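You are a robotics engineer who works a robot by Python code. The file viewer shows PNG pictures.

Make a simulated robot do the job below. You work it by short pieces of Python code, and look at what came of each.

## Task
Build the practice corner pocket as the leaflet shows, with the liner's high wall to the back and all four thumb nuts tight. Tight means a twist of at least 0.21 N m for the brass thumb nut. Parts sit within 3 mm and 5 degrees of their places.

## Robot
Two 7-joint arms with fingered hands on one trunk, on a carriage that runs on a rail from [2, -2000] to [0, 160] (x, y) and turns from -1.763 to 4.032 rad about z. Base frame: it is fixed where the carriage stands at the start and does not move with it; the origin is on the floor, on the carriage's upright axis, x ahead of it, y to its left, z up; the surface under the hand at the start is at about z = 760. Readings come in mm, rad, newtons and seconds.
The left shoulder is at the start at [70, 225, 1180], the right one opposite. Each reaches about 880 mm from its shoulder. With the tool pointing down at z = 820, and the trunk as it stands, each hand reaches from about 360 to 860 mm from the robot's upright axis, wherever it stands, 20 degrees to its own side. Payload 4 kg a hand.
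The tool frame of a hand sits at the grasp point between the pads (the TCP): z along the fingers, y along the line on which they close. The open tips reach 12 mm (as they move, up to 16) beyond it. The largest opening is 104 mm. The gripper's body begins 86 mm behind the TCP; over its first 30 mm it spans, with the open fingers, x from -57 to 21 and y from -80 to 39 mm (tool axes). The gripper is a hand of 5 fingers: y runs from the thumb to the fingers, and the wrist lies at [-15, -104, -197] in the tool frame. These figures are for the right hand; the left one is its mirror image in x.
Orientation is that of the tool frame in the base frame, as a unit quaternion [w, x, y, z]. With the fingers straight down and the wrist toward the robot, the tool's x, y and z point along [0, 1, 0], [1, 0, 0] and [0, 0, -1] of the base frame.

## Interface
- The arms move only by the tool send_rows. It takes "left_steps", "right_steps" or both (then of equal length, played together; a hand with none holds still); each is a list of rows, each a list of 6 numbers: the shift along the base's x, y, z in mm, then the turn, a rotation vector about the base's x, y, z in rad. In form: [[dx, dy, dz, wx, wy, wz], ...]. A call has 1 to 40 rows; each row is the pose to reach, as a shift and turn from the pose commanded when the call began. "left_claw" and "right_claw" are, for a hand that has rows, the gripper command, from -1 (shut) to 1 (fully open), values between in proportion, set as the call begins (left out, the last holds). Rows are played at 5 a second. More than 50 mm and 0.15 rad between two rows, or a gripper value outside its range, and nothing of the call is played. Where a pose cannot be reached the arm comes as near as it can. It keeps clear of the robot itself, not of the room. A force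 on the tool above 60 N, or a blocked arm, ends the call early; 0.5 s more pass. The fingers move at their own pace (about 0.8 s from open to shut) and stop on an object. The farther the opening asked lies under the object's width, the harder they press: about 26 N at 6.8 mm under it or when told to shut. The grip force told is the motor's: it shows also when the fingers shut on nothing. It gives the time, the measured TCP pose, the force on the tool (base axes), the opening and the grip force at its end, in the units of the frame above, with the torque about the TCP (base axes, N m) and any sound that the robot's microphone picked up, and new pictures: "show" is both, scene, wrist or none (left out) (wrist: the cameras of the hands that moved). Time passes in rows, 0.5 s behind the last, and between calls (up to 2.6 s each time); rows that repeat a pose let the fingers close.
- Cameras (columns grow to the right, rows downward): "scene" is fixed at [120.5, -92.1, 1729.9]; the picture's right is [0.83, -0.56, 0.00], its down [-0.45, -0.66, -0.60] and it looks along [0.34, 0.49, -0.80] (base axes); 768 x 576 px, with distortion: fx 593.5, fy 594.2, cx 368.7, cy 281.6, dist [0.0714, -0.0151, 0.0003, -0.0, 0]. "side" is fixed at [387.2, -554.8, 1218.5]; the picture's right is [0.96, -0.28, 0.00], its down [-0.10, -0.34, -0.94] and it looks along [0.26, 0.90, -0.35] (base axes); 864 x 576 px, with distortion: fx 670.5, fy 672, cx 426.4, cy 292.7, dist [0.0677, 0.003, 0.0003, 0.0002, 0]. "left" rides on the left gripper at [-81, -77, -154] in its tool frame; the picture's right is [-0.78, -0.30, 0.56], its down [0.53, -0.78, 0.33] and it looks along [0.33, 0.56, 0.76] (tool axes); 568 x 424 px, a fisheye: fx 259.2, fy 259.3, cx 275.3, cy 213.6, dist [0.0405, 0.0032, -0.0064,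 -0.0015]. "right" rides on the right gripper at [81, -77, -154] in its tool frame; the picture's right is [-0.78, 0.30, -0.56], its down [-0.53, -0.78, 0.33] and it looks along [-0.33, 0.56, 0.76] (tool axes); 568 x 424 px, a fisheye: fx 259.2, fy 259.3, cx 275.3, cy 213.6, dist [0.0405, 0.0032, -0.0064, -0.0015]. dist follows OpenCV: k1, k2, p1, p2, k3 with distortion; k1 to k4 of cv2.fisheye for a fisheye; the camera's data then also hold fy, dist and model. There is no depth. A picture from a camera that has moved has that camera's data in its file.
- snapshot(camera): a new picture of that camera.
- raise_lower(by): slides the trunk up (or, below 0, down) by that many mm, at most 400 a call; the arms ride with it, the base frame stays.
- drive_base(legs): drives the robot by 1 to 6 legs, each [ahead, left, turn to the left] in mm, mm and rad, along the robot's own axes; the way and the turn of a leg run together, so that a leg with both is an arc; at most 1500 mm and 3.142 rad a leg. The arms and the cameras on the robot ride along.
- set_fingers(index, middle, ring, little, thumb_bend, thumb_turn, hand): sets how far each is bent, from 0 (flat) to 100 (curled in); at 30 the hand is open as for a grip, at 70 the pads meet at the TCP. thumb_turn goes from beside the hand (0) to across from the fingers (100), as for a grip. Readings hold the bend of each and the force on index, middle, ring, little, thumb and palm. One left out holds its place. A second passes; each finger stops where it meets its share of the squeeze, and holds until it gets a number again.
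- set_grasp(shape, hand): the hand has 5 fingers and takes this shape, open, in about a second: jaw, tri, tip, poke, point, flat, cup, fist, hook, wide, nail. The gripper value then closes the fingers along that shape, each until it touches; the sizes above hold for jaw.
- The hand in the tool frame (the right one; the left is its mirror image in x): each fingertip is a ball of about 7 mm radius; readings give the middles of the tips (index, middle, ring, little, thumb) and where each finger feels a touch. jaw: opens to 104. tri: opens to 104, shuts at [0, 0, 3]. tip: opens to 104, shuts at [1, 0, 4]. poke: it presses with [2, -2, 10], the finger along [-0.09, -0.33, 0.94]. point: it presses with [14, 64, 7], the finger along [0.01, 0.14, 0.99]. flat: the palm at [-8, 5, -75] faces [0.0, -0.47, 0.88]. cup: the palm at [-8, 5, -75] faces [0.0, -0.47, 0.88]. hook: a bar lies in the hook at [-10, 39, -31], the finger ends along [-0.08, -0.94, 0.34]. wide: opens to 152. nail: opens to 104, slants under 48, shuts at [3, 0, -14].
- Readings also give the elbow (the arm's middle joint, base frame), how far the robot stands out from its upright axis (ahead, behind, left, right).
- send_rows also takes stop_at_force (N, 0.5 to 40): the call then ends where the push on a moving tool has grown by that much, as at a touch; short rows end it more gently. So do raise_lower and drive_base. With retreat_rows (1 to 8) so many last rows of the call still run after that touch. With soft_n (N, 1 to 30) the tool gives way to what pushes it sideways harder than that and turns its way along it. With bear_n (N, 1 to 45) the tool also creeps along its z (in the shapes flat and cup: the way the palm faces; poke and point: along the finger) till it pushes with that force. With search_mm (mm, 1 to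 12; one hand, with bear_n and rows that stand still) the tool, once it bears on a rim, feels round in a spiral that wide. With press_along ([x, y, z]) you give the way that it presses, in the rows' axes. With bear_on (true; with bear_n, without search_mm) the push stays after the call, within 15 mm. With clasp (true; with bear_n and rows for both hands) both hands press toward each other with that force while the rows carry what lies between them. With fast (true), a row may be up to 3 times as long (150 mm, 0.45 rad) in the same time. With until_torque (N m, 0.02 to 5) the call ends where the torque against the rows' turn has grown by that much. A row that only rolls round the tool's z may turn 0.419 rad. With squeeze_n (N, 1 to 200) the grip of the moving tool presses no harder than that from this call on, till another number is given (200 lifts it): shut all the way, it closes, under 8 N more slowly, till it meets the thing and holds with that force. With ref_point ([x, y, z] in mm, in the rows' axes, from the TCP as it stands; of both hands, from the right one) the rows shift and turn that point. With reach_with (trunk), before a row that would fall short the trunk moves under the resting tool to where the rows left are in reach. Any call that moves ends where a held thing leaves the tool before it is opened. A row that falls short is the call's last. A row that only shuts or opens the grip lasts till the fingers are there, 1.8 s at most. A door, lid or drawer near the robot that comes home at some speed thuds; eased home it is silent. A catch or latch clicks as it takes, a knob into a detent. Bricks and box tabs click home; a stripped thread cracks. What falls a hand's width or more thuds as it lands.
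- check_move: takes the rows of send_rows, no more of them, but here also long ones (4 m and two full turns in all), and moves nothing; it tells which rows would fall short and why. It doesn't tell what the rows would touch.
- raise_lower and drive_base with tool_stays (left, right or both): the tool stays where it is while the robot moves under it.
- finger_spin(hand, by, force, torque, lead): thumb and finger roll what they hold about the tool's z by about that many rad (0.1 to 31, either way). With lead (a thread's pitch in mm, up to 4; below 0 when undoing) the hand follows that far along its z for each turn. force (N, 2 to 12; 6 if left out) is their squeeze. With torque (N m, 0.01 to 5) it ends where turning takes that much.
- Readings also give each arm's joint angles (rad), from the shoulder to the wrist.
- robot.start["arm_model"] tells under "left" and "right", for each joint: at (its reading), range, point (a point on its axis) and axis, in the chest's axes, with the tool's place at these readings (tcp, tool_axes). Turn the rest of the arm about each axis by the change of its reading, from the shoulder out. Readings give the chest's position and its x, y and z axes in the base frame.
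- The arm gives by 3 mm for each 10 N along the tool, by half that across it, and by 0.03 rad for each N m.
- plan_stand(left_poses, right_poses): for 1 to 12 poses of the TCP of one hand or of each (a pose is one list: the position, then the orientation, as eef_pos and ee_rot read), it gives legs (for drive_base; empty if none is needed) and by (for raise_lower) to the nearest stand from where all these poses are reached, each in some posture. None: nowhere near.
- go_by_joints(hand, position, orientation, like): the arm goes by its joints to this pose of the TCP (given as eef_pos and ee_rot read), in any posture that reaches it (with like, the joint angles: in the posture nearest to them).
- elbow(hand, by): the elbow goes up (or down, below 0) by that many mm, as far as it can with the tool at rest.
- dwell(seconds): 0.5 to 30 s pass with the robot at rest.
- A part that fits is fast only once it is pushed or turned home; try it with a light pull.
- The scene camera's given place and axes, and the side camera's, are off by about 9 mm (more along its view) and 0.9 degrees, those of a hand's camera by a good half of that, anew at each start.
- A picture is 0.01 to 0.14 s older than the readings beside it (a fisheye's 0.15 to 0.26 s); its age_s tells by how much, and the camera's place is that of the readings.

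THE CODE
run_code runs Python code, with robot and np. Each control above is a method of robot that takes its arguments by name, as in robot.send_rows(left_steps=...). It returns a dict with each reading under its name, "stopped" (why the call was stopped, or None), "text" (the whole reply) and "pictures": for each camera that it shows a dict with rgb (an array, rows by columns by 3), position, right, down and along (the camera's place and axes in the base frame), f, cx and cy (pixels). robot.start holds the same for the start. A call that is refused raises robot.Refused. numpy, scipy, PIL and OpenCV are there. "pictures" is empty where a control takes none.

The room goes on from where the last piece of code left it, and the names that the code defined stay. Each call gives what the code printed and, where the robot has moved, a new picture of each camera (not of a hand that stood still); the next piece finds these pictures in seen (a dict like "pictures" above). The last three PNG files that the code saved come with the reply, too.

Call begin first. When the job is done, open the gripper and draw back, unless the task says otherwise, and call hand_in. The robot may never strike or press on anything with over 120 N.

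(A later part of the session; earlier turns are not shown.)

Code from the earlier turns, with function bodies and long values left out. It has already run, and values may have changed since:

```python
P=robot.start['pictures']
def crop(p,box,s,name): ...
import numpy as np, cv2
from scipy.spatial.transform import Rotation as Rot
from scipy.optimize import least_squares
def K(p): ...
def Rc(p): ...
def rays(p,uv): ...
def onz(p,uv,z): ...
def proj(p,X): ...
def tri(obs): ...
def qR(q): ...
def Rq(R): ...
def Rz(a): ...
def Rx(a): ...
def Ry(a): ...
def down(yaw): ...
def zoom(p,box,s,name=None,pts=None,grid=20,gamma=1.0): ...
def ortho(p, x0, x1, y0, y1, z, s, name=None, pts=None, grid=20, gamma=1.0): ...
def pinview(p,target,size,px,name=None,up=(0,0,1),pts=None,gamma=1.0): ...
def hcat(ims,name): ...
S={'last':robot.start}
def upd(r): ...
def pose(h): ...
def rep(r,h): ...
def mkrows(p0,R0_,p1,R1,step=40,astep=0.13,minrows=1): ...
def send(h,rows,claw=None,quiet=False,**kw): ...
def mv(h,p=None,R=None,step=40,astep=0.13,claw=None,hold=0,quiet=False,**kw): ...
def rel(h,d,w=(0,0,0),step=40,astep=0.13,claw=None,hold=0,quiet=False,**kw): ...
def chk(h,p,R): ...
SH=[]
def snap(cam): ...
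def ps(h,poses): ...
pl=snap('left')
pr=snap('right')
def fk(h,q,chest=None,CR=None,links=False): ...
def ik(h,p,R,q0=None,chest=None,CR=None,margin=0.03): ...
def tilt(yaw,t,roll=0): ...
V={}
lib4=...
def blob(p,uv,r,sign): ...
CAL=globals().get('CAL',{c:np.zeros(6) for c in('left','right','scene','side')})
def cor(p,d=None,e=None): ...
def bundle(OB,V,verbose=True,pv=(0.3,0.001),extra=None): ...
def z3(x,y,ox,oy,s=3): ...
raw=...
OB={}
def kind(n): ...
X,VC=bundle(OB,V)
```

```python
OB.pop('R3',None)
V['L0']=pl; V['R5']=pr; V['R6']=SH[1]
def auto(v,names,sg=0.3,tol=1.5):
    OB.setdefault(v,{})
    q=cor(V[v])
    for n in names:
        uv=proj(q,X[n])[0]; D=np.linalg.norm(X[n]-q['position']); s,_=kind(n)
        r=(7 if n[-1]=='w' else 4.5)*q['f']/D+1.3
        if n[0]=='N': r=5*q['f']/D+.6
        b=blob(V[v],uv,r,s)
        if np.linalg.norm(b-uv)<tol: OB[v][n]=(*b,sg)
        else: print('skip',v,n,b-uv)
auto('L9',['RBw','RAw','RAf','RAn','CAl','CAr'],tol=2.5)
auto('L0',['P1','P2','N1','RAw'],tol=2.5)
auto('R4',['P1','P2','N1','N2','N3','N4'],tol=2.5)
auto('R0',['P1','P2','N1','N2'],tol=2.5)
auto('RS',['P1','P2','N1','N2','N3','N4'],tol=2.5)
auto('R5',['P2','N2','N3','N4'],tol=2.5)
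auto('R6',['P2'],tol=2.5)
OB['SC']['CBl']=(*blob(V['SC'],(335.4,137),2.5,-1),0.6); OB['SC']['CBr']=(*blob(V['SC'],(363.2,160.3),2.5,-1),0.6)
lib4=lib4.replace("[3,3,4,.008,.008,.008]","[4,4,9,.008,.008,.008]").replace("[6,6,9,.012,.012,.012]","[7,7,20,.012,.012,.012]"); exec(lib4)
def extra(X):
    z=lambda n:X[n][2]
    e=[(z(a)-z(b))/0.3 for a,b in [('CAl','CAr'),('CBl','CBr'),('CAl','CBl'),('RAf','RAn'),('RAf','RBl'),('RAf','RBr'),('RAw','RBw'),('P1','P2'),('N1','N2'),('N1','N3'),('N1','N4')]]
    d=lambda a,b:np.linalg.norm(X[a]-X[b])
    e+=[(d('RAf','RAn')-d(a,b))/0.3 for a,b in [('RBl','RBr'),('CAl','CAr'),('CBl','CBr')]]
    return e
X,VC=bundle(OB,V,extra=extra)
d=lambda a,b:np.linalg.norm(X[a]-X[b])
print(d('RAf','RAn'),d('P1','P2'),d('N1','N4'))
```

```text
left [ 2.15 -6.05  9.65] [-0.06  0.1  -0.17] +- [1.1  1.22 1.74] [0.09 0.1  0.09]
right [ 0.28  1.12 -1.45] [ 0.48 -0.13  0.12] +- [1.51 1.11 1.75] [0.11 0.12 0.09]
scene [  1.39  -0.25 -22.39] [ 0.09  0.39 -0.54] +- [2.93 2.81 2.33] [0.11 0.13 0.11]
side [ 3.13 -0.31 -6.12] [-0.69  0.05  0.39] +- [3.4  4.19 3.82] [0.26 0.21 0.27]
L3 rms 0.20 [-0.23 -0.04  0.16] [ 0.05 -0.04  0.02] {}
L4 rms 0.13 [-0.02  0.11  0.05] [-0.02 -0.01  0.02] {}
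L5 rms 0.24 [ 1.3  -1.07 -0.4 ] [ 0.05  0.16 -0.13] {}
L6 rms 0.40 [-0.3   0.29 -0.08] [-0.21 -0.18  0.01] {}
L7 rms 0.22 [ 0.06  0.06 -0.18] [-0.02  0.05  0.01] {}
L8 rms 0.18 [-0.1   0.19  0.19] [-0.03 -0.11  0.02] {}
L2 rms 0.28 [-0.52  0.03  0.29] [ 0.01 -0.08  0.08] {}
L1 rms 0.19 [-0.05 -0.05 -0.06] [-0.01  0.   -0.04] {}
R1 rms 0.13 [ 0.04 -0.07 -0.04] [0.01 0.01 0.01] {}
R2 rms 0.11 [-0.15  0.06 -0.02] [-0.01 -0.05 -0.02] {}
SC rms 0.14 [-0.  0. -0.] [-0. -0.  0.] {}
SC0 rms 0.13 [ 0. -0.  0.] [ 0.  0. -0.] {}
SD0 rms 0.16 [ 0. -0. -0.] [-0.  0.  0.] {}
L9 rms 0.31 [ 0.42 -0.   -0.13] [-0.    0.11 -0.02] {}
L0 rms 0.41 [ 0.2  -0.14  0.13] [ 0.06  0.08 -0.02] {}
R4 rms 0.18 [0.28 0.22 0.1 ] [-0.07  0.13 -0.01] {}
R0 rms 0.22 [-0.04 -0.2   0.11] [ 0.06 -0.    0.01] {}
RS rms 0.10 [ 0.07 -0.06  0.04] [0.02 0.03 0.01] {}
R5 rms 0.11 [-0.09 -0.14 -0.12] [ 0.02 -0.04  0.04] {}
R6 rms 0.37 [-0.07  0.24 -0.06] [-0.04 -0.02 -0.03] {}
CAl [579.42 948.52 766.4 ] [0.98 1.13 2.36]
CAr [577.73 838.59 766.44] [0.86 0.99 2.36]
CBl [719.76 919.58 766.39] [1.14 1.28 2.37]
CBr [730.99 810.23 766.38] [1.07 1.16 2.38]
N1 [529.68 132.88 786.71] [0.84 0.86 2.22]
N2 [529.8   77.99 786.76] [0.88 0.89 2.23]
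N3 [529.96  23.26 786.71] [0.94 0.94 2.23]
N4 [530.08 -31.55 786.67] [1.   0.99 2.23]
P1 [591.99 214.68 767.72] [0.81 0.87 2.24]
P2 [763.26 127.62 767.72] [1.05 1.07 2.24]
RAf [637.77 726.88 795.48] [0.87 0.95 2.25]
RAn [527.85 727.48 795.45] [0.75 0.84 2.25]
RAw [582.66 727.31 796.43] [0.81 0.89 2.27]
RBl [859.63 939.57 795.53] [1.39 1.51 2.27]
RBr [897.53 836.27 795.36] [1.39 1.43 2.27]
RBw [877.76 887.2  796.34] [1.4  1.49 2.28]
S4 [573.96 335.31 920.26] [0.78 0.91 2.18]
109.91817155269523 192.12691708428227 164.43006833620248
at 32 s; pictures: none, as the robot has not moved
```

```python
FR={'L1':(150,0,2),'L2':(150-418,0,2),'L3':(180,60,3),'L4':(180,40,3),'L5':(180,60,3),'L6':(180,0,3),'L7':(180,0,3),'L8':(180,0,3),'R1':(0,60,3),'R2':(0,0,3),'SC':(230,60,3.5),'SD':(275,185,4.5),'SCb':(235,85,6)}
VC['SD']=cor(V['SD']); VC['SCb']=VC['SC']
def T(name,**k):
    x,e=tri([(VC[v],z3(*xy,*FR[v])) for v,xy in k.items()]); print(name,x,e); X[name]=x; return x
T('S1t',L6=(472,822),SC=(683,311),L2=(1280,396))
T('S1b',L6=(548,895),SC=(674,384),R2=(398,84),L2=(1305,442),L1=(228,450))
T('S2t',L6=(832,620),L7=(232,670),R2=(565,95),SC=(829,398),SD=(878,126))
T('S2b',L6=(857,740),L7=(313,712),R2=(530,174),SC=(815,474))
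T('S3t',L7=(787,780),L8=(371,556),R2=(630,368),R1=(38,35),SC=(873,655),SD=(748,266))
T('S3b',L8=(437,618),R2=(585,445),R1=(60,144),SC=(857,728),SD=(751,436))
T('S4t',L8=(657,684),R2=(470,551),SC=(739,776),SD=(450,318))
T('S4b',R2=(446,620),SC=(727,847),SD=(458,495))
T('blkFL',L6=(879,546),L7=(293,586),L1=(318,268),SC=(897,423))
T('blkNR',L7=(803,651),L8=(368,495),SD=(876,329),R2=(695,398),SC=(944,679))
T('bedFL',L6=(460,863),L2=(1254,429),L1=(190,451),SC=(667,344))
T('bedNR',L8=(793,696),SD=(410,543),SC=(733,916),R2=(461,724))
T('bedNL',L1=(412,815),SC=(320,602),SD=(97,283))
T('linL',L6=(439,580),L2=(1236,274),SC=(820,241),L1=(146,334))
T('linR',L6=(560,408),L2=(1300,181),SC=(988,256),L1=(186,235),R2=(682,39))
T('CB_backL_top',L3=(507,456),L4=(507,262),L5=(399,655),SCb=(505,242))
T('CB_backR_top',L3=(851,501),L4=(871,194),L5=(787,709),SCb=(760,464))
T('CB_noseR',L3=(831,613),L4=(899,289),L5=(750,857),SCb=(675,521))
T('CB_noseL',L3=(576,563),L4=(622,334),L5=(455,782),SCb=(488,372))
T('CB_flR',L3=(870,420),L5=(836,605),SCb=(874,468))
T('CA_backL_top',L3=(333,682),L4=(399,544),L5=(189,893),SCb=(167,317))
T('CA_noseL',L3=(295,760),L4=(382,651),L5=(139,974),SCb=(66,368))
T('CA_noseR',L3=(477,883),L4=(668,686))
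T('CA_backR_top',L3=(652,848),L4=(824,563))
T('CA_flR',L3=(714,724),L4=(824,444),L5=(608,988),SCb=(513,580))
T('RA_FL',L3=(884,604),L4=(941,268),L5=(824,844),SCb=(720,540))
T('RA_FR',L3=(1016,643),L4=(1069,268),L5=(1004,890),SCb=(798,629))
T('RB_botL',L3=(601,290),L4=(526,125),L5=(541,468),SCb=(760,190))
T('RB_botR',L3=(878,232),L5=(854,378),SCb=(1087,342),L6=(337,826))
```

```text
S1t [760.29 625.98 921.1 ] [0.6  0.23 0.73]
S1b [762.41 628.51 861.73] [0.38 0.81 0.8  0.49 0.93]
S2t [784.8  520.04 920.65] [0.4  0.33 0.26 0.63 1.24]
S2b [784.78 520.14 861.84] [0.63 0.75 0.57 0.93]
S3t [680.93 358.81 920.37] [1.24 0.71 0.09 1.17 0.21 1.23]
S3b [681.41 359.01 859.9 ] [1.01 0.68 1.22 1.24 0.48]
S4t [573.64 335.25 920.69] [0.41 0.17 0.42 0.69]
S4b [573.53 334.52 860.36] [0.16 0.26 0.17]
blkFL [818.07 495.42 903.75] [0.96 1.21 0.69 0.51]
blkNR [717.72 338.27 899.97] [0.75 1.6  1.31 1.21 2.01]
bedFL [783.6  662.28 859.44] [0.39 0.23 1.59 1.7 ]
bedNR [550.39 300.54 859.05] [0.97 0.69 0.94 1.3 ]
bedNL [486.51 597.74 859.99] [0.91 0.8  0.78]
linL [886.85 647.74 900.88] [0.43 0.29 0.72 0.58]
linR [967.11 581.1  898.74] [0.47 1.04 0.28 2.21 1.12]
CB_backL_top [687.69 944.13 800.87] [0.22 0.22 0.52 0.72]
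CB_backR_top [703.71 778.29 800.12] [0.55 0.5  0.32 1.1 ]
CB_noseR [658.61 773.41 795.8 ] [0.33 0.13 1.14 1.29]
CB_noseL [647.71 890.83 791.01] [0.88 0.4  0.27 1.09]
CB_flR [762.38 783.79 764.1 ] [0.55 0.27 0.32]
CA_backL_top [549.55 977.51 801.07] [0.68 0.63 0.95 0.94]
CA_noseL [504.42 979.05 796.13] [0.22 0.57 0.53 0.1 ]
CA_noseR [502.08 862.73 794.18] [0.29 0.29]
CA_backR_top [549.61 807.59 784.98] [2.35 2.35]
CA_flR [605.98 808.09 765.63] [0.3  0.51 0.39 0.45]
RA_FL [667.73 754.06 796.2 ] [0.34 0.3  0.36 0.5 ]
RA_FR [667.14 698.69 795.6 ] [0.28 0.74 1.05 0.46]
RB_botL [821.57 955.65 763.37] [0.66 0.52 0.33 0.41]
RB_botR [882.37 799.28 761.24] [0.22 0.39 0.94 1.05]
at 32 s; pictures: none, as the robot has not moved
```

```python
hcat([ortho(VC['L7'],660,860,320,520,860,4,grid=10,gamma=.7),ortho(VC['L7'],660,860,320,520,900,4,grid=10,gamma=.7)],'a.png')
hcat([ortho(VC['L6'],840,1000,530,690,900,4,grid=10,gamma=.5),ortho(VC['L6'],840,1000,530,690,760,4,grid=10,gamma=.5)],'b.png')
hcat([ortho(VC['SC'],840,1000,530,690,900,3.4,grid=10,gamma=.5),ortho(VC['SC'],840,1000,530,690,860,3.4,grid=10,gamma=.5),ortho(VC['L2'],840,1000,530,690,760,3.4,grid=10,gamma=.5)],'c.png')
```

```text
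at 32 s; pictures: a.png, b.png, c.png
```

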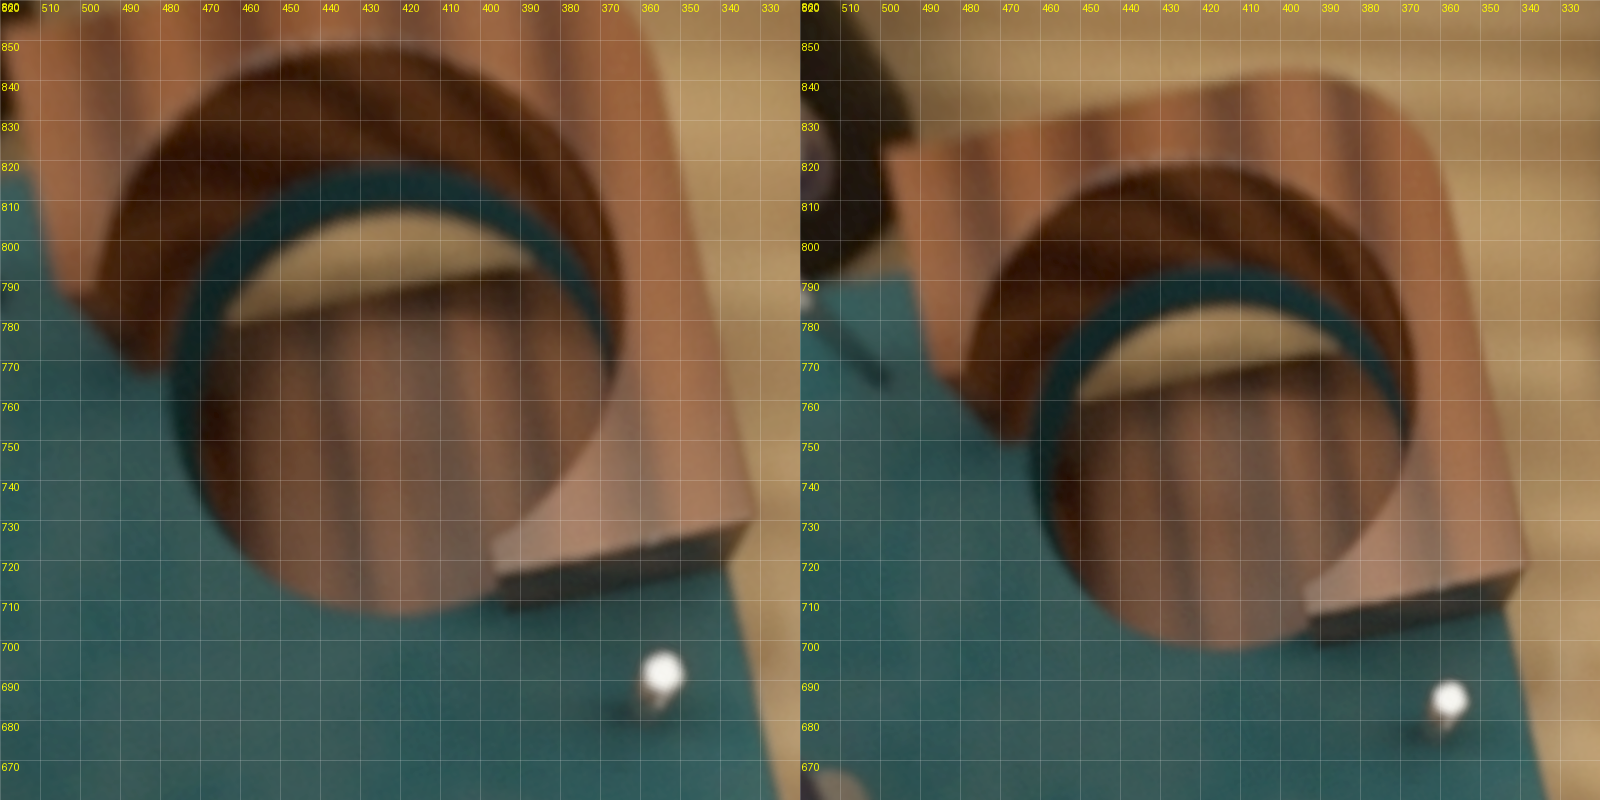

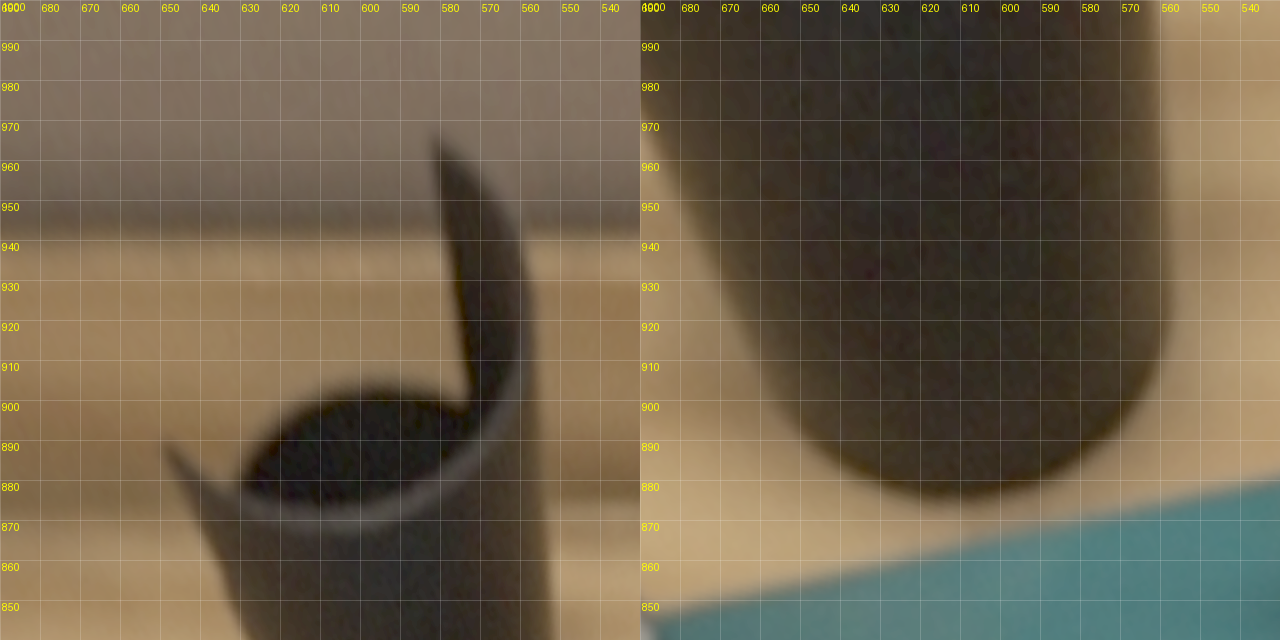

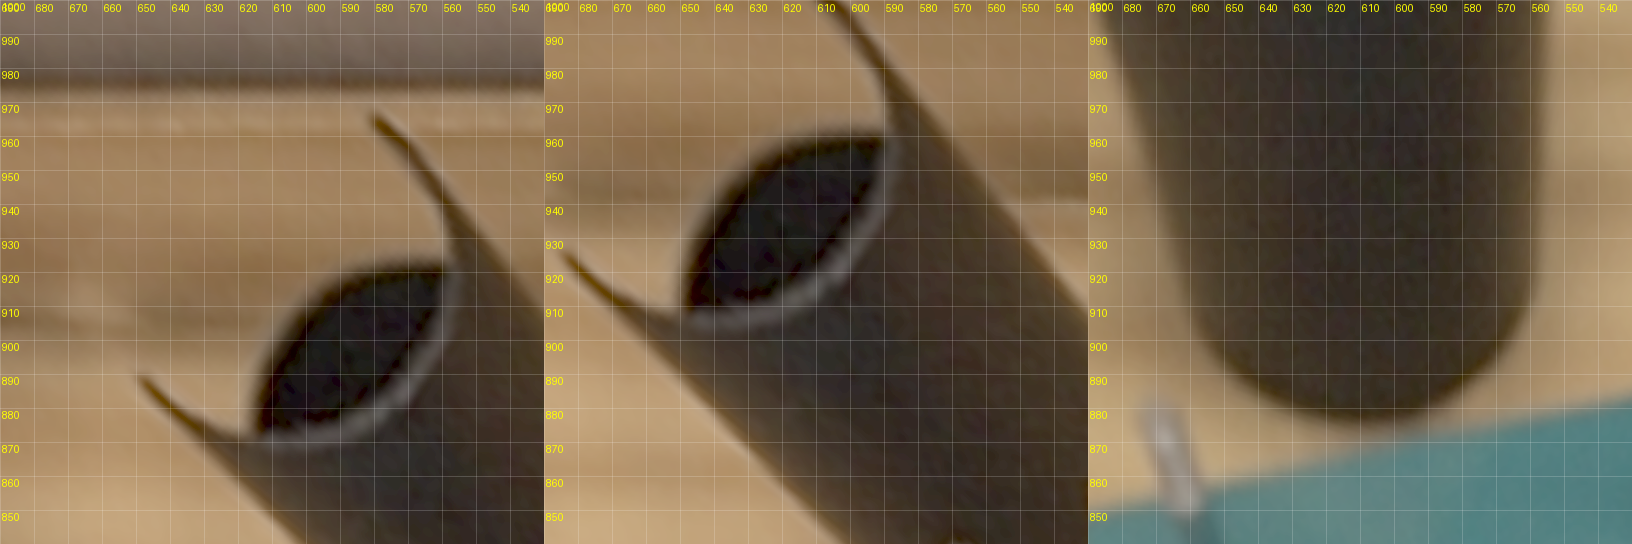

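```python
r=mv('right',[520,-130,1020],tilt(-15,0),hold=1)
ims=[]
for sh,c in [('jaw',-0.9),('tri',-0.9),('tip',-0.9),('nail',-0.9),('nail',0.1),('hook',1)]:
    r=upd(robot.set_grasp(shape=sh,hand='right'))
    r=send('right',[[0]*6]*2,claw=c,quiet=True); print(sh,c,r['right_grip_width'],r['right_bend'],r['right_fingertips'])
    q=cor(snap('side')); p0,Rr=pose('right')
    ims.append(pinview(q,p0+[0,0,50],200,540,pts=[p0]+list(np.array(r['right_fingertips'])@Rr.T+p0),gamma=.7))
hcat(ims[:3],'a.png'); hcat(ims[3:],'b.png')
r=upd(robot.set_grasp(shape='jaw',hand='right'))
```

```text
t=33.0 right p=[ 520.2 -130.2 1018.9] yaw,ry,rx=[-15.27  -0.11  -0.23] F=[ 0.3  0.6 -0.1] T=[ 0.01 -0.03  0.06] w=103.3 g=0.2 ff=[0.0, 0.0, 0.1, 0.0, 0.1, 0.0] stop=None
   > right joints allow a turn about the tool's z of: [2.269, -0.698]
jaw -0.9 5.3 [69.0, 69.0, 68.0, 67.0, 68.0, 100.0] [[5.4, 9.4, 4.2], [-10.9, 8.6, 3.0], [-26.8, 10.2, 1.6], [-42.3, 13.4, -12.4], [-0.5, -8.4, 1.5]]
tri -0.9 5.4 [69.0, 69.0, 95.0, 96.0, 68.0, 100.0] [[8.9, 9.1, 4.3], [-8.7, 9.0, 2.7], [-24.6, -6.6, -54.8], [-35.1, -8.3, -61.9], [-0.3, -10.8, 2.2]]
tip -0.9 3.1 [67.0, 93.0, 95.0, 96.0, 69.0, 100.0] [[0.5, 9.1, 3.8], [-9.4, -4.4, -47.3], [-24.6, -6.6, -54.8], [-36.9, -7.8, -61.8], [0.3, -11.2, 3.5]]
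nail -0.9 5.0 [75.0, 93.0, 95.0, 96.0, 50.0, 100.0] [[5.0, 8.8, -14.3], [-8.4, -3.9, -46.7], [-24.9, -7.2, -56.3], [-36.9, -7.8, -61.8], [3.0, -10.1, -15.9]]
nail 0.1 56.4 [58.0, 94.0, 97.0, 98.0, 37.0, 100.0] [[1.6, 30.3, -6.4], [-9.2, -4.3, -48.7], [-25.5, -6.5, -57.8], [-36.2, -8.0, -64.1], [0.1, -30.3, -7.6]]
hook 1 40.1 [59.0, 53.0, 58.0, 68.0, 76.0, 13.0] [[8.5, 33.4, -16.9], [-10.6, 36.9, -10.5], [-28.5, 32.0, -14.5], [-46.4, 20.0, -29.4], [48.9, 48.6, -42.3]]
at 52 s; pictures: scene, right, side, a.png, b.png
```

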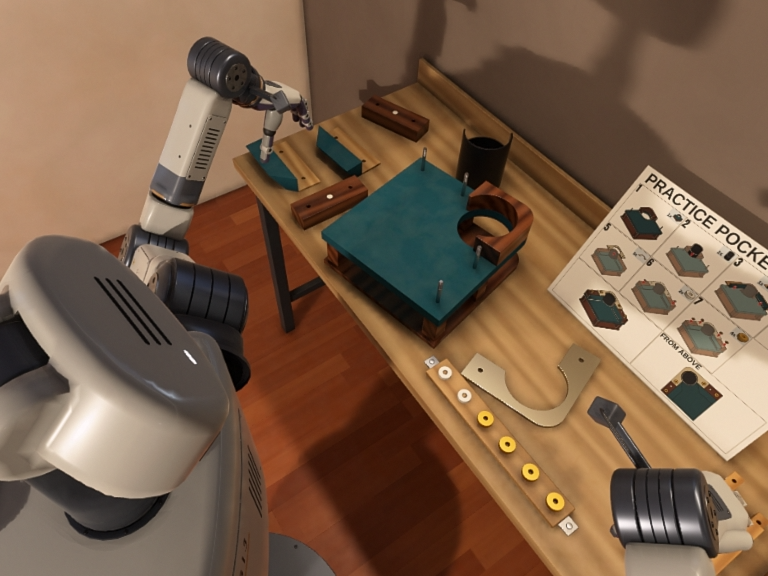

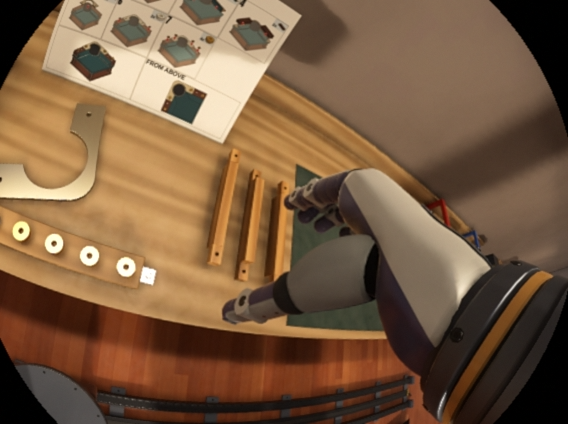

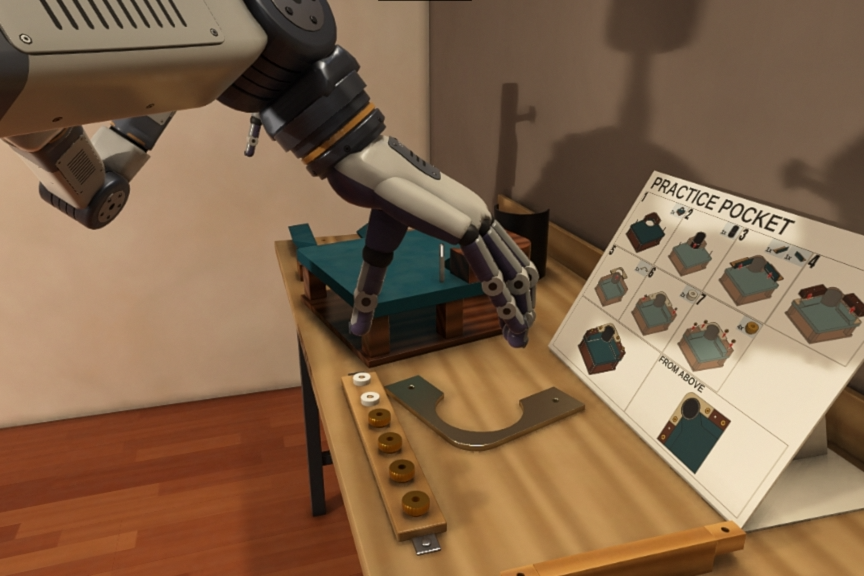

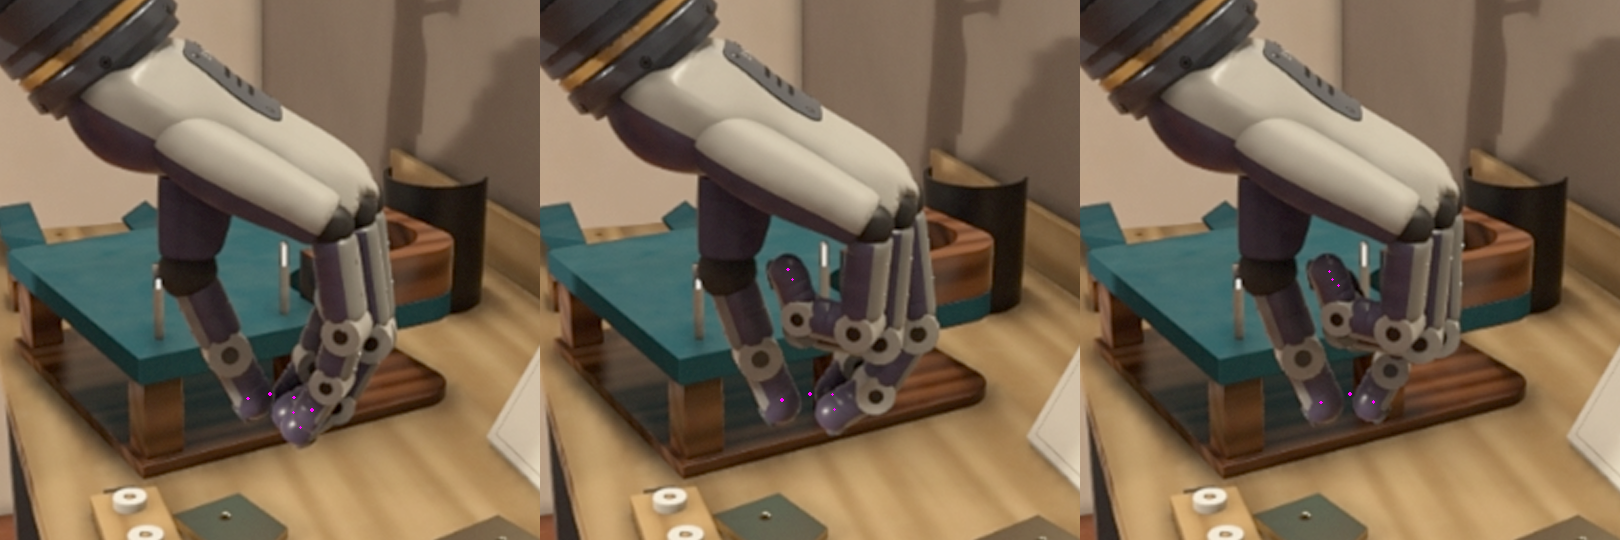

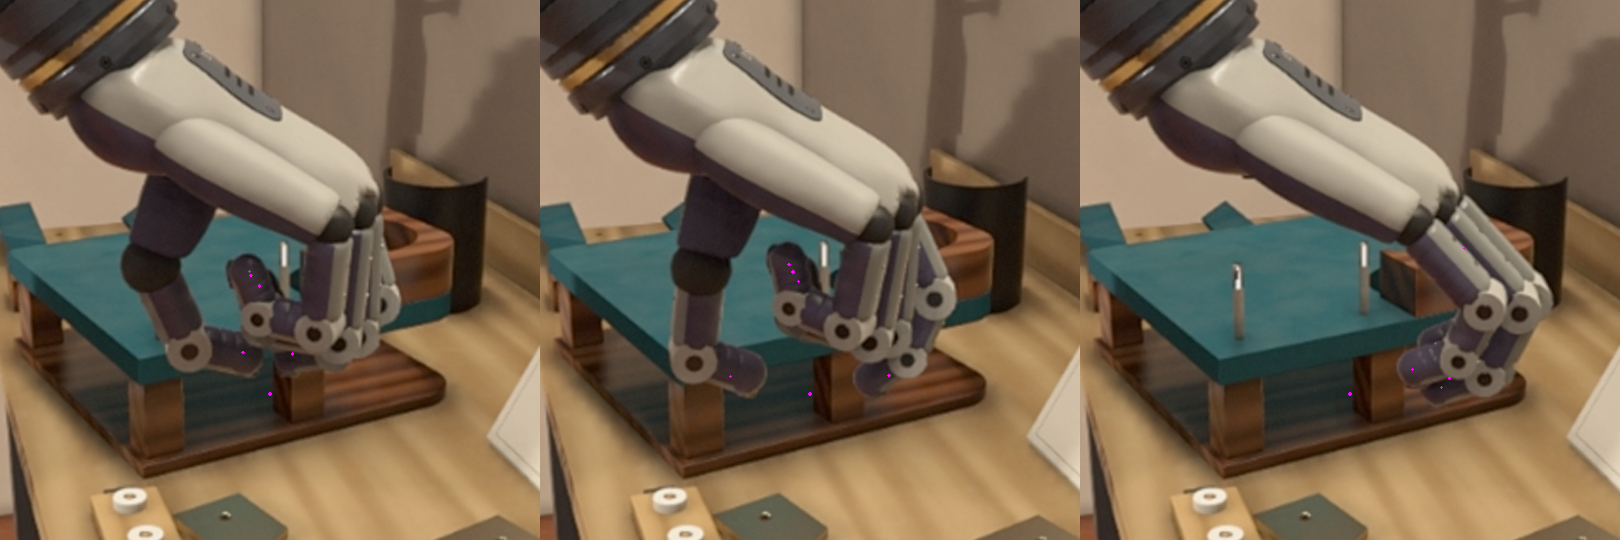

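```python
def ok(h,p,R):
    p0,Rr=pose(h); rows=mkrows(p0,Rr,p,R,60,0.2)
    t=robot.check_move(**{h+'_steps':rows})['text']
    if not t.startswith('every row'): print('CHECK',h,np.array(p),t.split('\n')[0]); return False
    return True
def go(h,p=None,R=None,**k):
    p0,Rr=pose(h)
    assert ok(h,p0 if p is None else p,Rr if R is None else R),'not in reach'
    return mv(h,p,R,**k)
def stand():
    r=S['last']; a=r['chest axes'][0]; return np.array(r['chest position']),np.arctan2(a[1],a[0])
r=send('right',[[0]*6],claw=0.2,quiet=True)
go('right',[200,-290,1130],tilt(-45,0),hold=1); print(S['last']['right_elbow'],S['last']['right_joint angles'])
def plan(h,poses,heading,cz,cy=159.4,q0=None,verbose=True):
    ch=np.array([0,cy,cz]); CR=Rz(np.degrees(heading)); q=q0; out=[]
    for p,R in poses:
        q,e,a=ik(h,np.array(p,float),R,q,ch,CR); L=fk(h,q,ch,CR,True)[2]; out.append((q,e,a))
        if verbose: print(np.array(p),'err %.1f %.3f'%(e,a),'q',q,'elbow',L[3].round(),'wrist',L[5].round())
    return out
LC=np.array([923.5,610,900.]); PC=np.array([762.5,422,900.])
def wallpt(C,yaw,z): a=np.radians(yaw); return np.array([C[0]-52*np.cos(a),C[1]-52*np.sin(a),z])
y0=25
poses=[(wallpt(LC,y0,940),down(y0)),(wallpt(LC,y0,885),down(y0)),(wallpt(LC,y0,1060),down(y0))]
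for f in (.33,.66,1): poses.append((wallpt(LC+(PC-LC)*f,y0+98*f,1060),down(y0+98*f)))
poses.append((wallpt(PC,y0+98,910),down(y0+98)))
for hd,cz in [(-.8,1180),(-1.0,1230)]:
    print(hd,cz); plan('left',poses,hd,cz)
```

```text
t=55.9 right p=[ 199.6 -289.8 1129.8] yaw,ry,rx=[-44.82   0.04  -0.11] F=[ 0.5 -0.6  0. ] T=[0.01 0.   0.  ] w=62.3 g=0.0 ff=[0.0, 0.1, 0.0, 0.0, 0.1, 0.1] stop=None
   > right joints allow a turn about the tool's z of: [5.061, -0.873]
[-132.8, -401.1, 1217.5] [1.939, 1.367, -1.333, 2.438, -1.698, 1.749, -1.859]
-0.8 1180
[876.37 588.02 940.  ] err 0.0 0.000 q [ 0.27  1.24  0.59  0.66  0.57 -1.13  0.19] elbow [ 473.  462. 1089.] wrist [ 775.  557. 1137.]
[876.37 588.02 885.  ] err 0.0 0.000 q [ 0.27  1.18  0.57  0.59  0.56 -1.02  0.17] elbow [ 472.  454. 1070.] wrist [ 775.  557. 1082.]
[ 876.37  588.02 1060.  ] err 0.0 0.000 q [ 0.78  1.38  0.22  0.62  0.51 -1.32  0.13] elbow [ 490.  458. 1151.] wrist [ 775.  557. 1257.]
[ 842.31  504.18 1060.  ] err 0.0 0.000 q [ 0.58  1.23  0.31  1.06  0.18 -1.76  0.87] elbow [ 494.  436. 1100.] wrist [ 773.  424. 1257.]
[ 816.95  433.92 1060.  ] err 0.0 0.000 q [ 1.06  0.8   0.48  0.99 -0.81 -1.98  1.04] elbow [ 536.  288. 1083.] wrist [ 801.  330. 1257.]
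[ 790.82  378.39 1060.  ] err 0.0 0.000 q [ 1.46  0.54  0.98  0.74 -1.7  -1.98  1.54] elbow [ 543.  194. 1160.] wrist [ 835.  283. 1257.]
[790.82 378.39 910.  ] err 0.0 0.000 q [ 1.2   0.5   1.17  0.74 -1.57 -1.81  1.7 ] elbow [ 528.  194. 1082.] wrist [ 835.  283. 1107.]
-1.0 1230
[876.37 588.02 940.  ] err 0.0 0.000 q [-0.42  1.22  1.24  0.5   0.68 -0.98  0.07] elbow [ 483.  427. 1136.] wrist [ 775.  557. 1137.]
[876.37 588.02 885.  ] err 0.0 0.000 q [-0.18  1.24  1.09  0.27  0.66 -0.81 -0.04] elbow [ 498.  405. 1135.] wrist [ 775.  557. 1082.]
[ 876.37  588.02 1060.  ] err 0.0 0.000 q [-0.33  1.33  1.55  0.59  0.38 -1.25 -0.  ] elbow [ 499.  419. 1172.] wrist [ 775.  557. 1257.]
[ 842.31  504.18 1060.  ] err 0.0 0.000 q [-0.25  1.17  1.17  1.1   0.17 -1.67  0.84] elbow [ 486.  413. 1116.] wrist [ 773.  424. 1257.]
[ 816.95  433.92 1060.  ] err 0.0 0.000 q [ 0.55  1.    0.82  1.09 -0.58 -1.98  1.09] elbow [ 529.  295. 1091.] wrist [ 801.  330. 1257.]
[ 790.82  378.39 1060.  ] err 0.0 0.000 q [ 1.16  0.77  1.02  0.9  -1.47 -1.98  1.45] elbow [ 554.  174. 1148.] wrist [ 835.  283. 1257.]
[790.82 378.39 910.  ] err 0.0 0.000 q [ 0.92  0.7   1.27  0.8  -1.36 -1.79  1.67] elbow [ 532.  179. 1085.] wrist [ 835.  283. 1107.]
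at 56 s; pictures: scene, right, side
```

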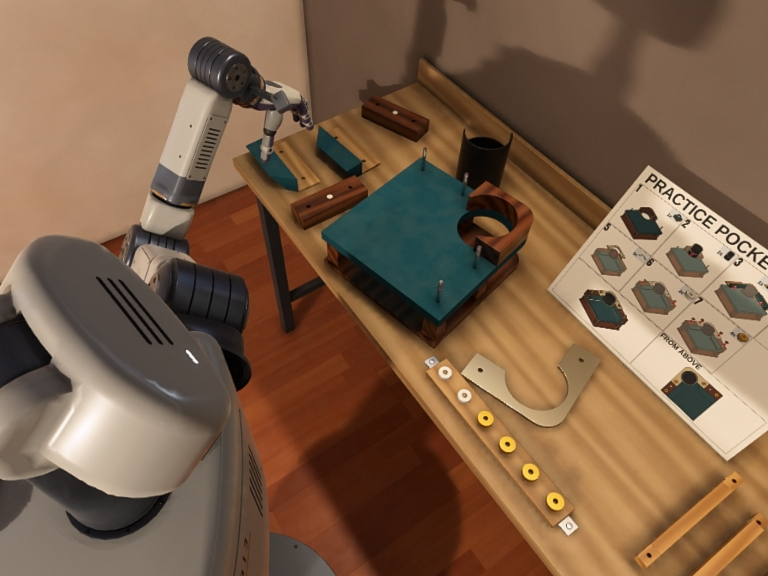

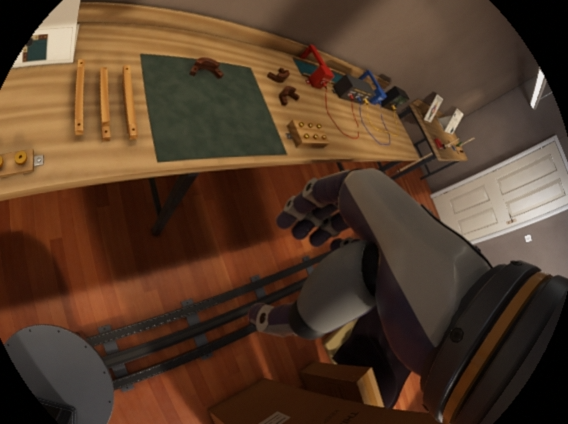

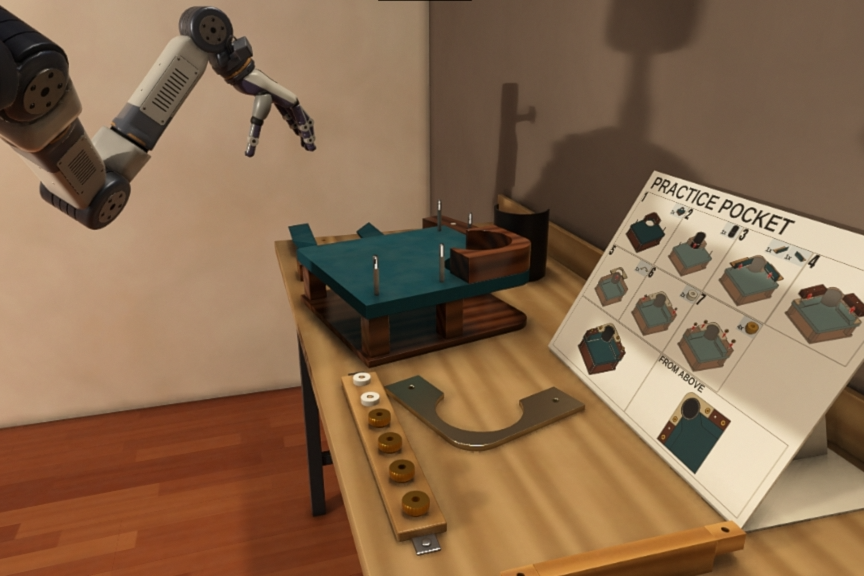

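```python
a=cor(snap('right'))
go('right',[200,-290,1130],tilt(-75,0),hold=2); b=cor(snap('right'))
go('right',[260,-190,1130],tilt(-65,0),hold=2); c=cor(snap('right'))
print(S['last']['right_elbow'])
zoom(a,(100,224,500,424),3,'a.png',gamma=.7); zoom(b,(168,124,568,424),3,'b.png',gamma=.7); zoom(c,(168,124,568,424),3,'c.png',gamma=.7)
```

```text
t=57.7 right p=[ 200.2 -290.3 1129.2] yaw,ry,rx=[-75.3    0.47  -0.05] F=[-0.7  0.9  0.3] T=[ 0.   -0.01 -0.01] w=62.3 g=0.1 ff=[0.0, 0.0, 0.0, 0.0, 0.0, 0.0] stop=None
   > right joints allow a turn about the tool's z of: [4.538, -1.396]
t=59.2 right p=[ 260.  -190.4 1131.7] yaw,ry,rx=[-64.82  -0.25   0.06] F=[-0.1 -0.3  0.3] T=[ 0.02 -0.04 -0.01] w=62.3 g=0.0 ff=[0.0, 0.1, 0.0, 0.0, 0.0, 0.0] stop=None
   > right joints allow a turn about the tool's z of: [4.538, -1.571]
[14.0, -355.9, 1360.7]
at 59 s; pictures: scene, right, side, a.png, b.png, c.png
```

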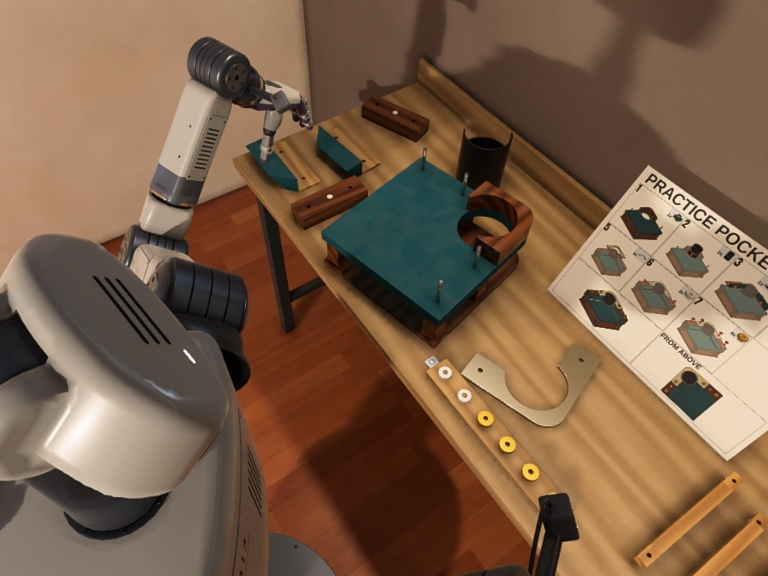

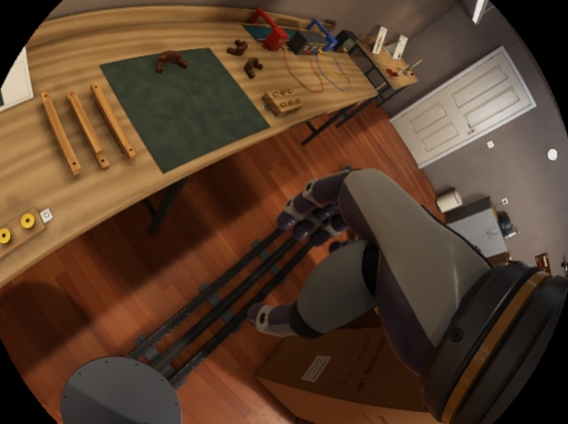

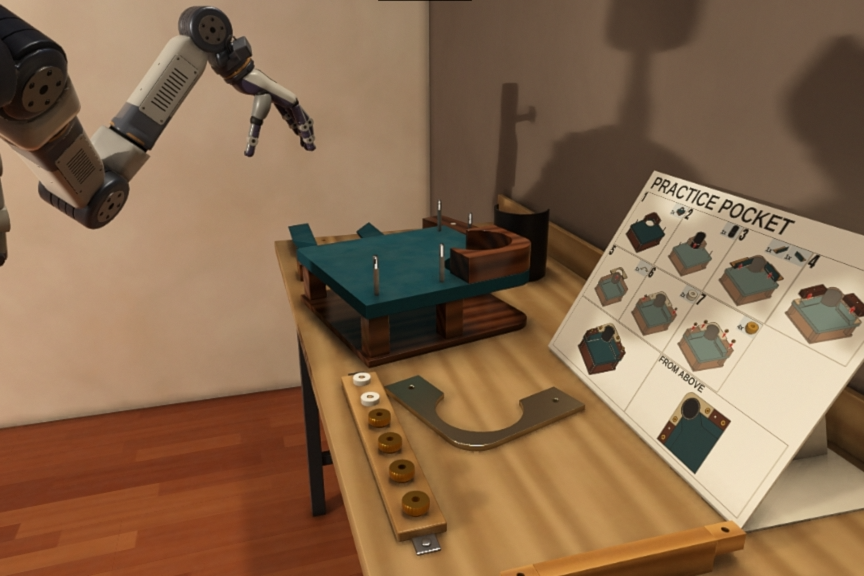

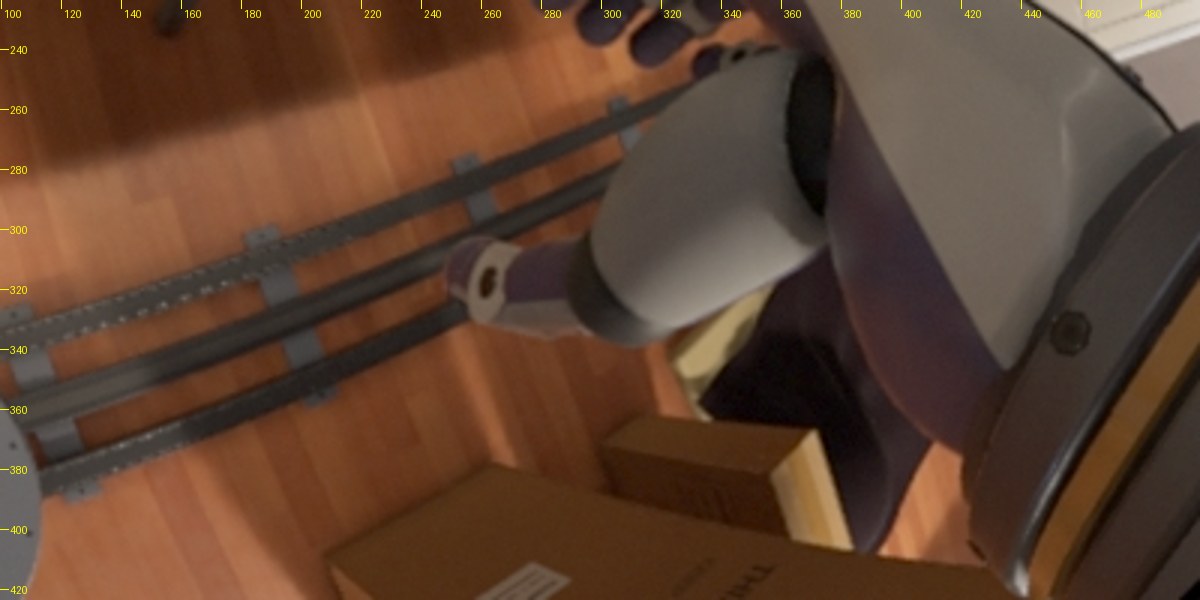

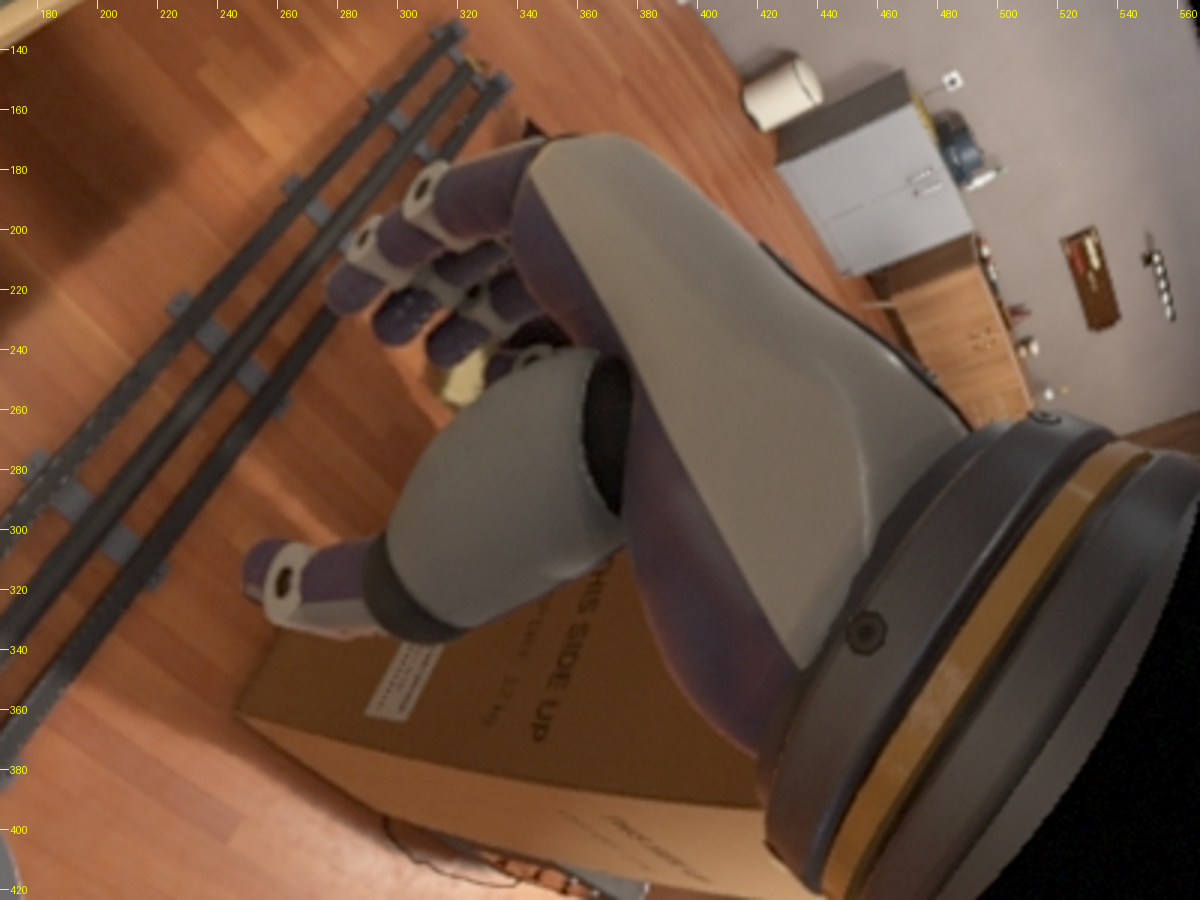

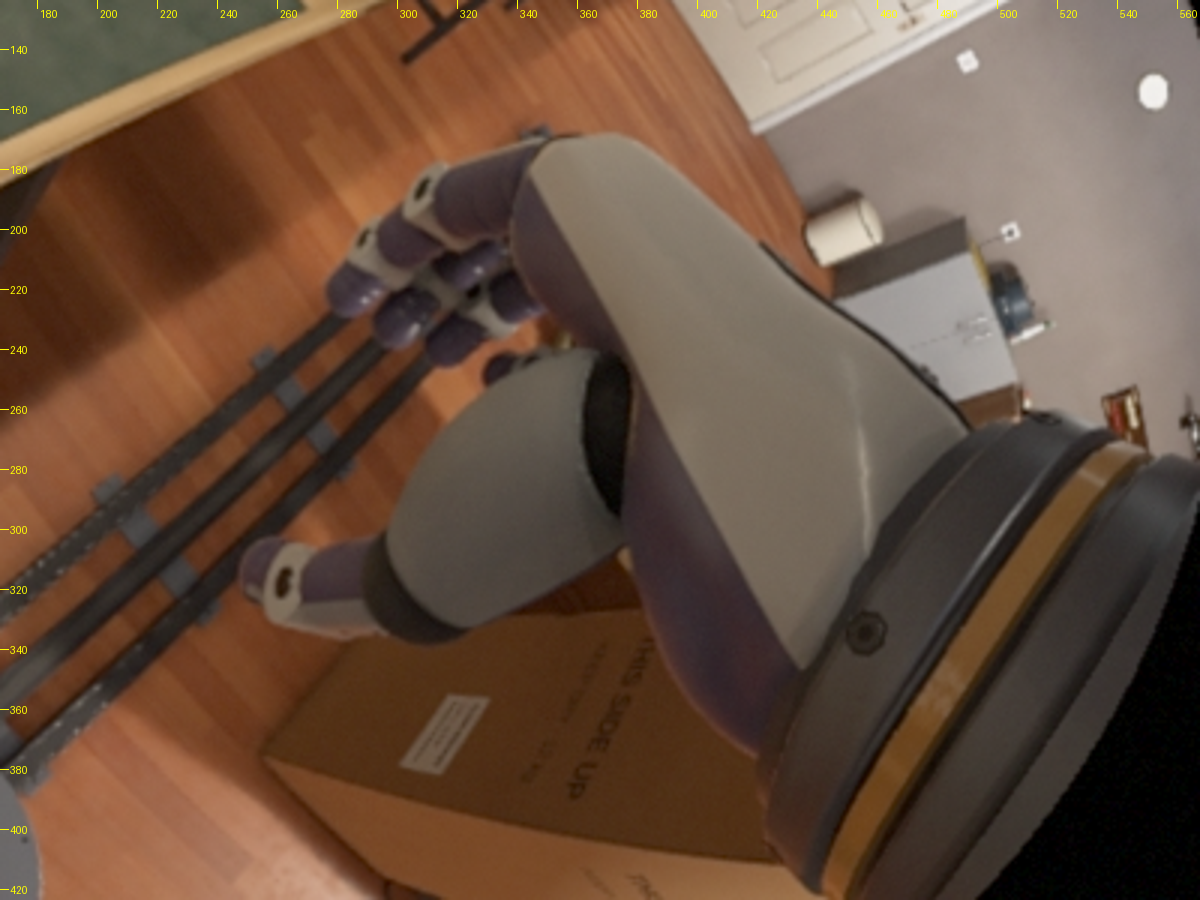

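```python
k=onz(c,z3(258,753,168,124),0); print(k, onz(b,z3(234,712,168,124),0), onz(a,z3(324,556,100,224),0), onz(a,z3(490,464,100,224),0), onz(c,z3(385,880,168,124),0))
for p_,uv in [(c,z3(780,862,168,124)),(b,z3(760,808,168,124))]:
    d=rays(p_,uv)[0]; o=p_['position']; t=((k-o)[:2]@d[:2])/(d[:2]@d[:2]); print(o+t*d)
print(fk('right',S['last']['right_joint angles'],links=True)[2])
```

```text
[-394.02 -407.39    0.  ] [-404.92 -408.18    0.  ] [-401.84 -412.9     0.  ] [-401.24 -759.3     0.  ] [-806.73 -402.54    0.  ]
[-395.19 -404.84  950.5 ]
[-394.92 -404.56  960.77]
[[ -12.63  -11.81 1185.31]
 [ -46.06  -73.32 1185.32]
 [ -33.95 -161.11 1235.77]
 [  12.4  -359.99 1359.56]
 [  82.85 -283.07 1357.14]
 [ 201.86 -103.2  1327.76]
 [ 216.16 -133.27 1284.01]]
at 59 s; pictures: none, as the robot has not moved
```

```python
r=upd(robot.drive_base(legs=[[0,0,-0.3]])); rep(r,'left'); print(stand())
r=upd(robot.set_grasp(shape='tri',hand='left'))
y0=22
go('left',[780,560,1010],tilt(y0,5),claw=-0.2,hold=1)
go('left',wallpt(LC,y0,945),tilt(y0,5),hold=2)
print(S['last']['left_fingertips'],S['last']['left_joint angles'],S['last']['left_elbow'])
print(ok('left',wallpt(LC,y0,888),tilt(y0,5)))
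def circ(C,r,z,a0=0,a1=360,n=36): a=np.radians(np.linspace(a0,a1,n)); return np.c_[C[0]+r*np.cos(a),C[1]+r*np.sin(a),np.full(n,z)]
V['L10']=snap('left'); q=cor(V['L10'])
pts=np.r_[circ(LC,54,900,132,327,20),circ(LC,54,850,-33,132,16),circ(LC,54,760)]
hcat([pinview(q,[923,610,860],260,700,pts=pts,gamma=.6),pinview(cor(snap('side')),[923,610,860],260,700,pts=pts,gamma=.6)],'a.png')
```

```text
t=60.7 left p=[ 616.8  537.5 1019.9] yaw,ry,rx=[ 2.84  0.08 -0.08] F=[-0.5  0.  -0.6] T=[-0.02  0.03 -0.01] w=103.9 g=0.0 ff=[0.0, 0.0, 0.0, 0.0, 0.1, 0.1] stop=None
(array([  -0. ,  158.2, 1185.3]), np.float64(-0.7931762557255945))
t=63.3 left p=[ 780.   560.5 1011.1] yaw,ry,rx=[22.11 -4.8   0.05] F=[-0.1 -0.3 -0.3] T=[ 0.02 -0.02  0.01] w=40.1 g=0.2 ff=[0.0, 0.0, 0.1, 0.0, 0.0, 0.0] stop=None
   > left joints allow a turn about the tool's z of: [1.396, -1.396]
t=64.8 left p=[875.2 590.2 944.6] yaw,ry,rx=[22.11 -4.8   0.05] F=[0.4 1.  0.4] T=[0.   0.02 0.02] w=41.5 g=0.1 ff=[0.1, 0.0, 0.0, 0.0, 0.1, 0.1] stop=None
   > left joints allow a turn about the tool's z of: [0.524, -1.047]
[[-7.6, 26.9, 4.2], [8.6, 28.2, 4.3], [25.2, -7.5, -55.1], [36.3, -8.1, -62.0], [-0.1, -29.8, 2.8]] [-0.164, 1.279, 0.677, 0.798, 0.819, -0.998, 0.284] [446.5, 497.7, 1096.8]
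True
at 65 s; pictures: scene, right, left, side, a.png
```

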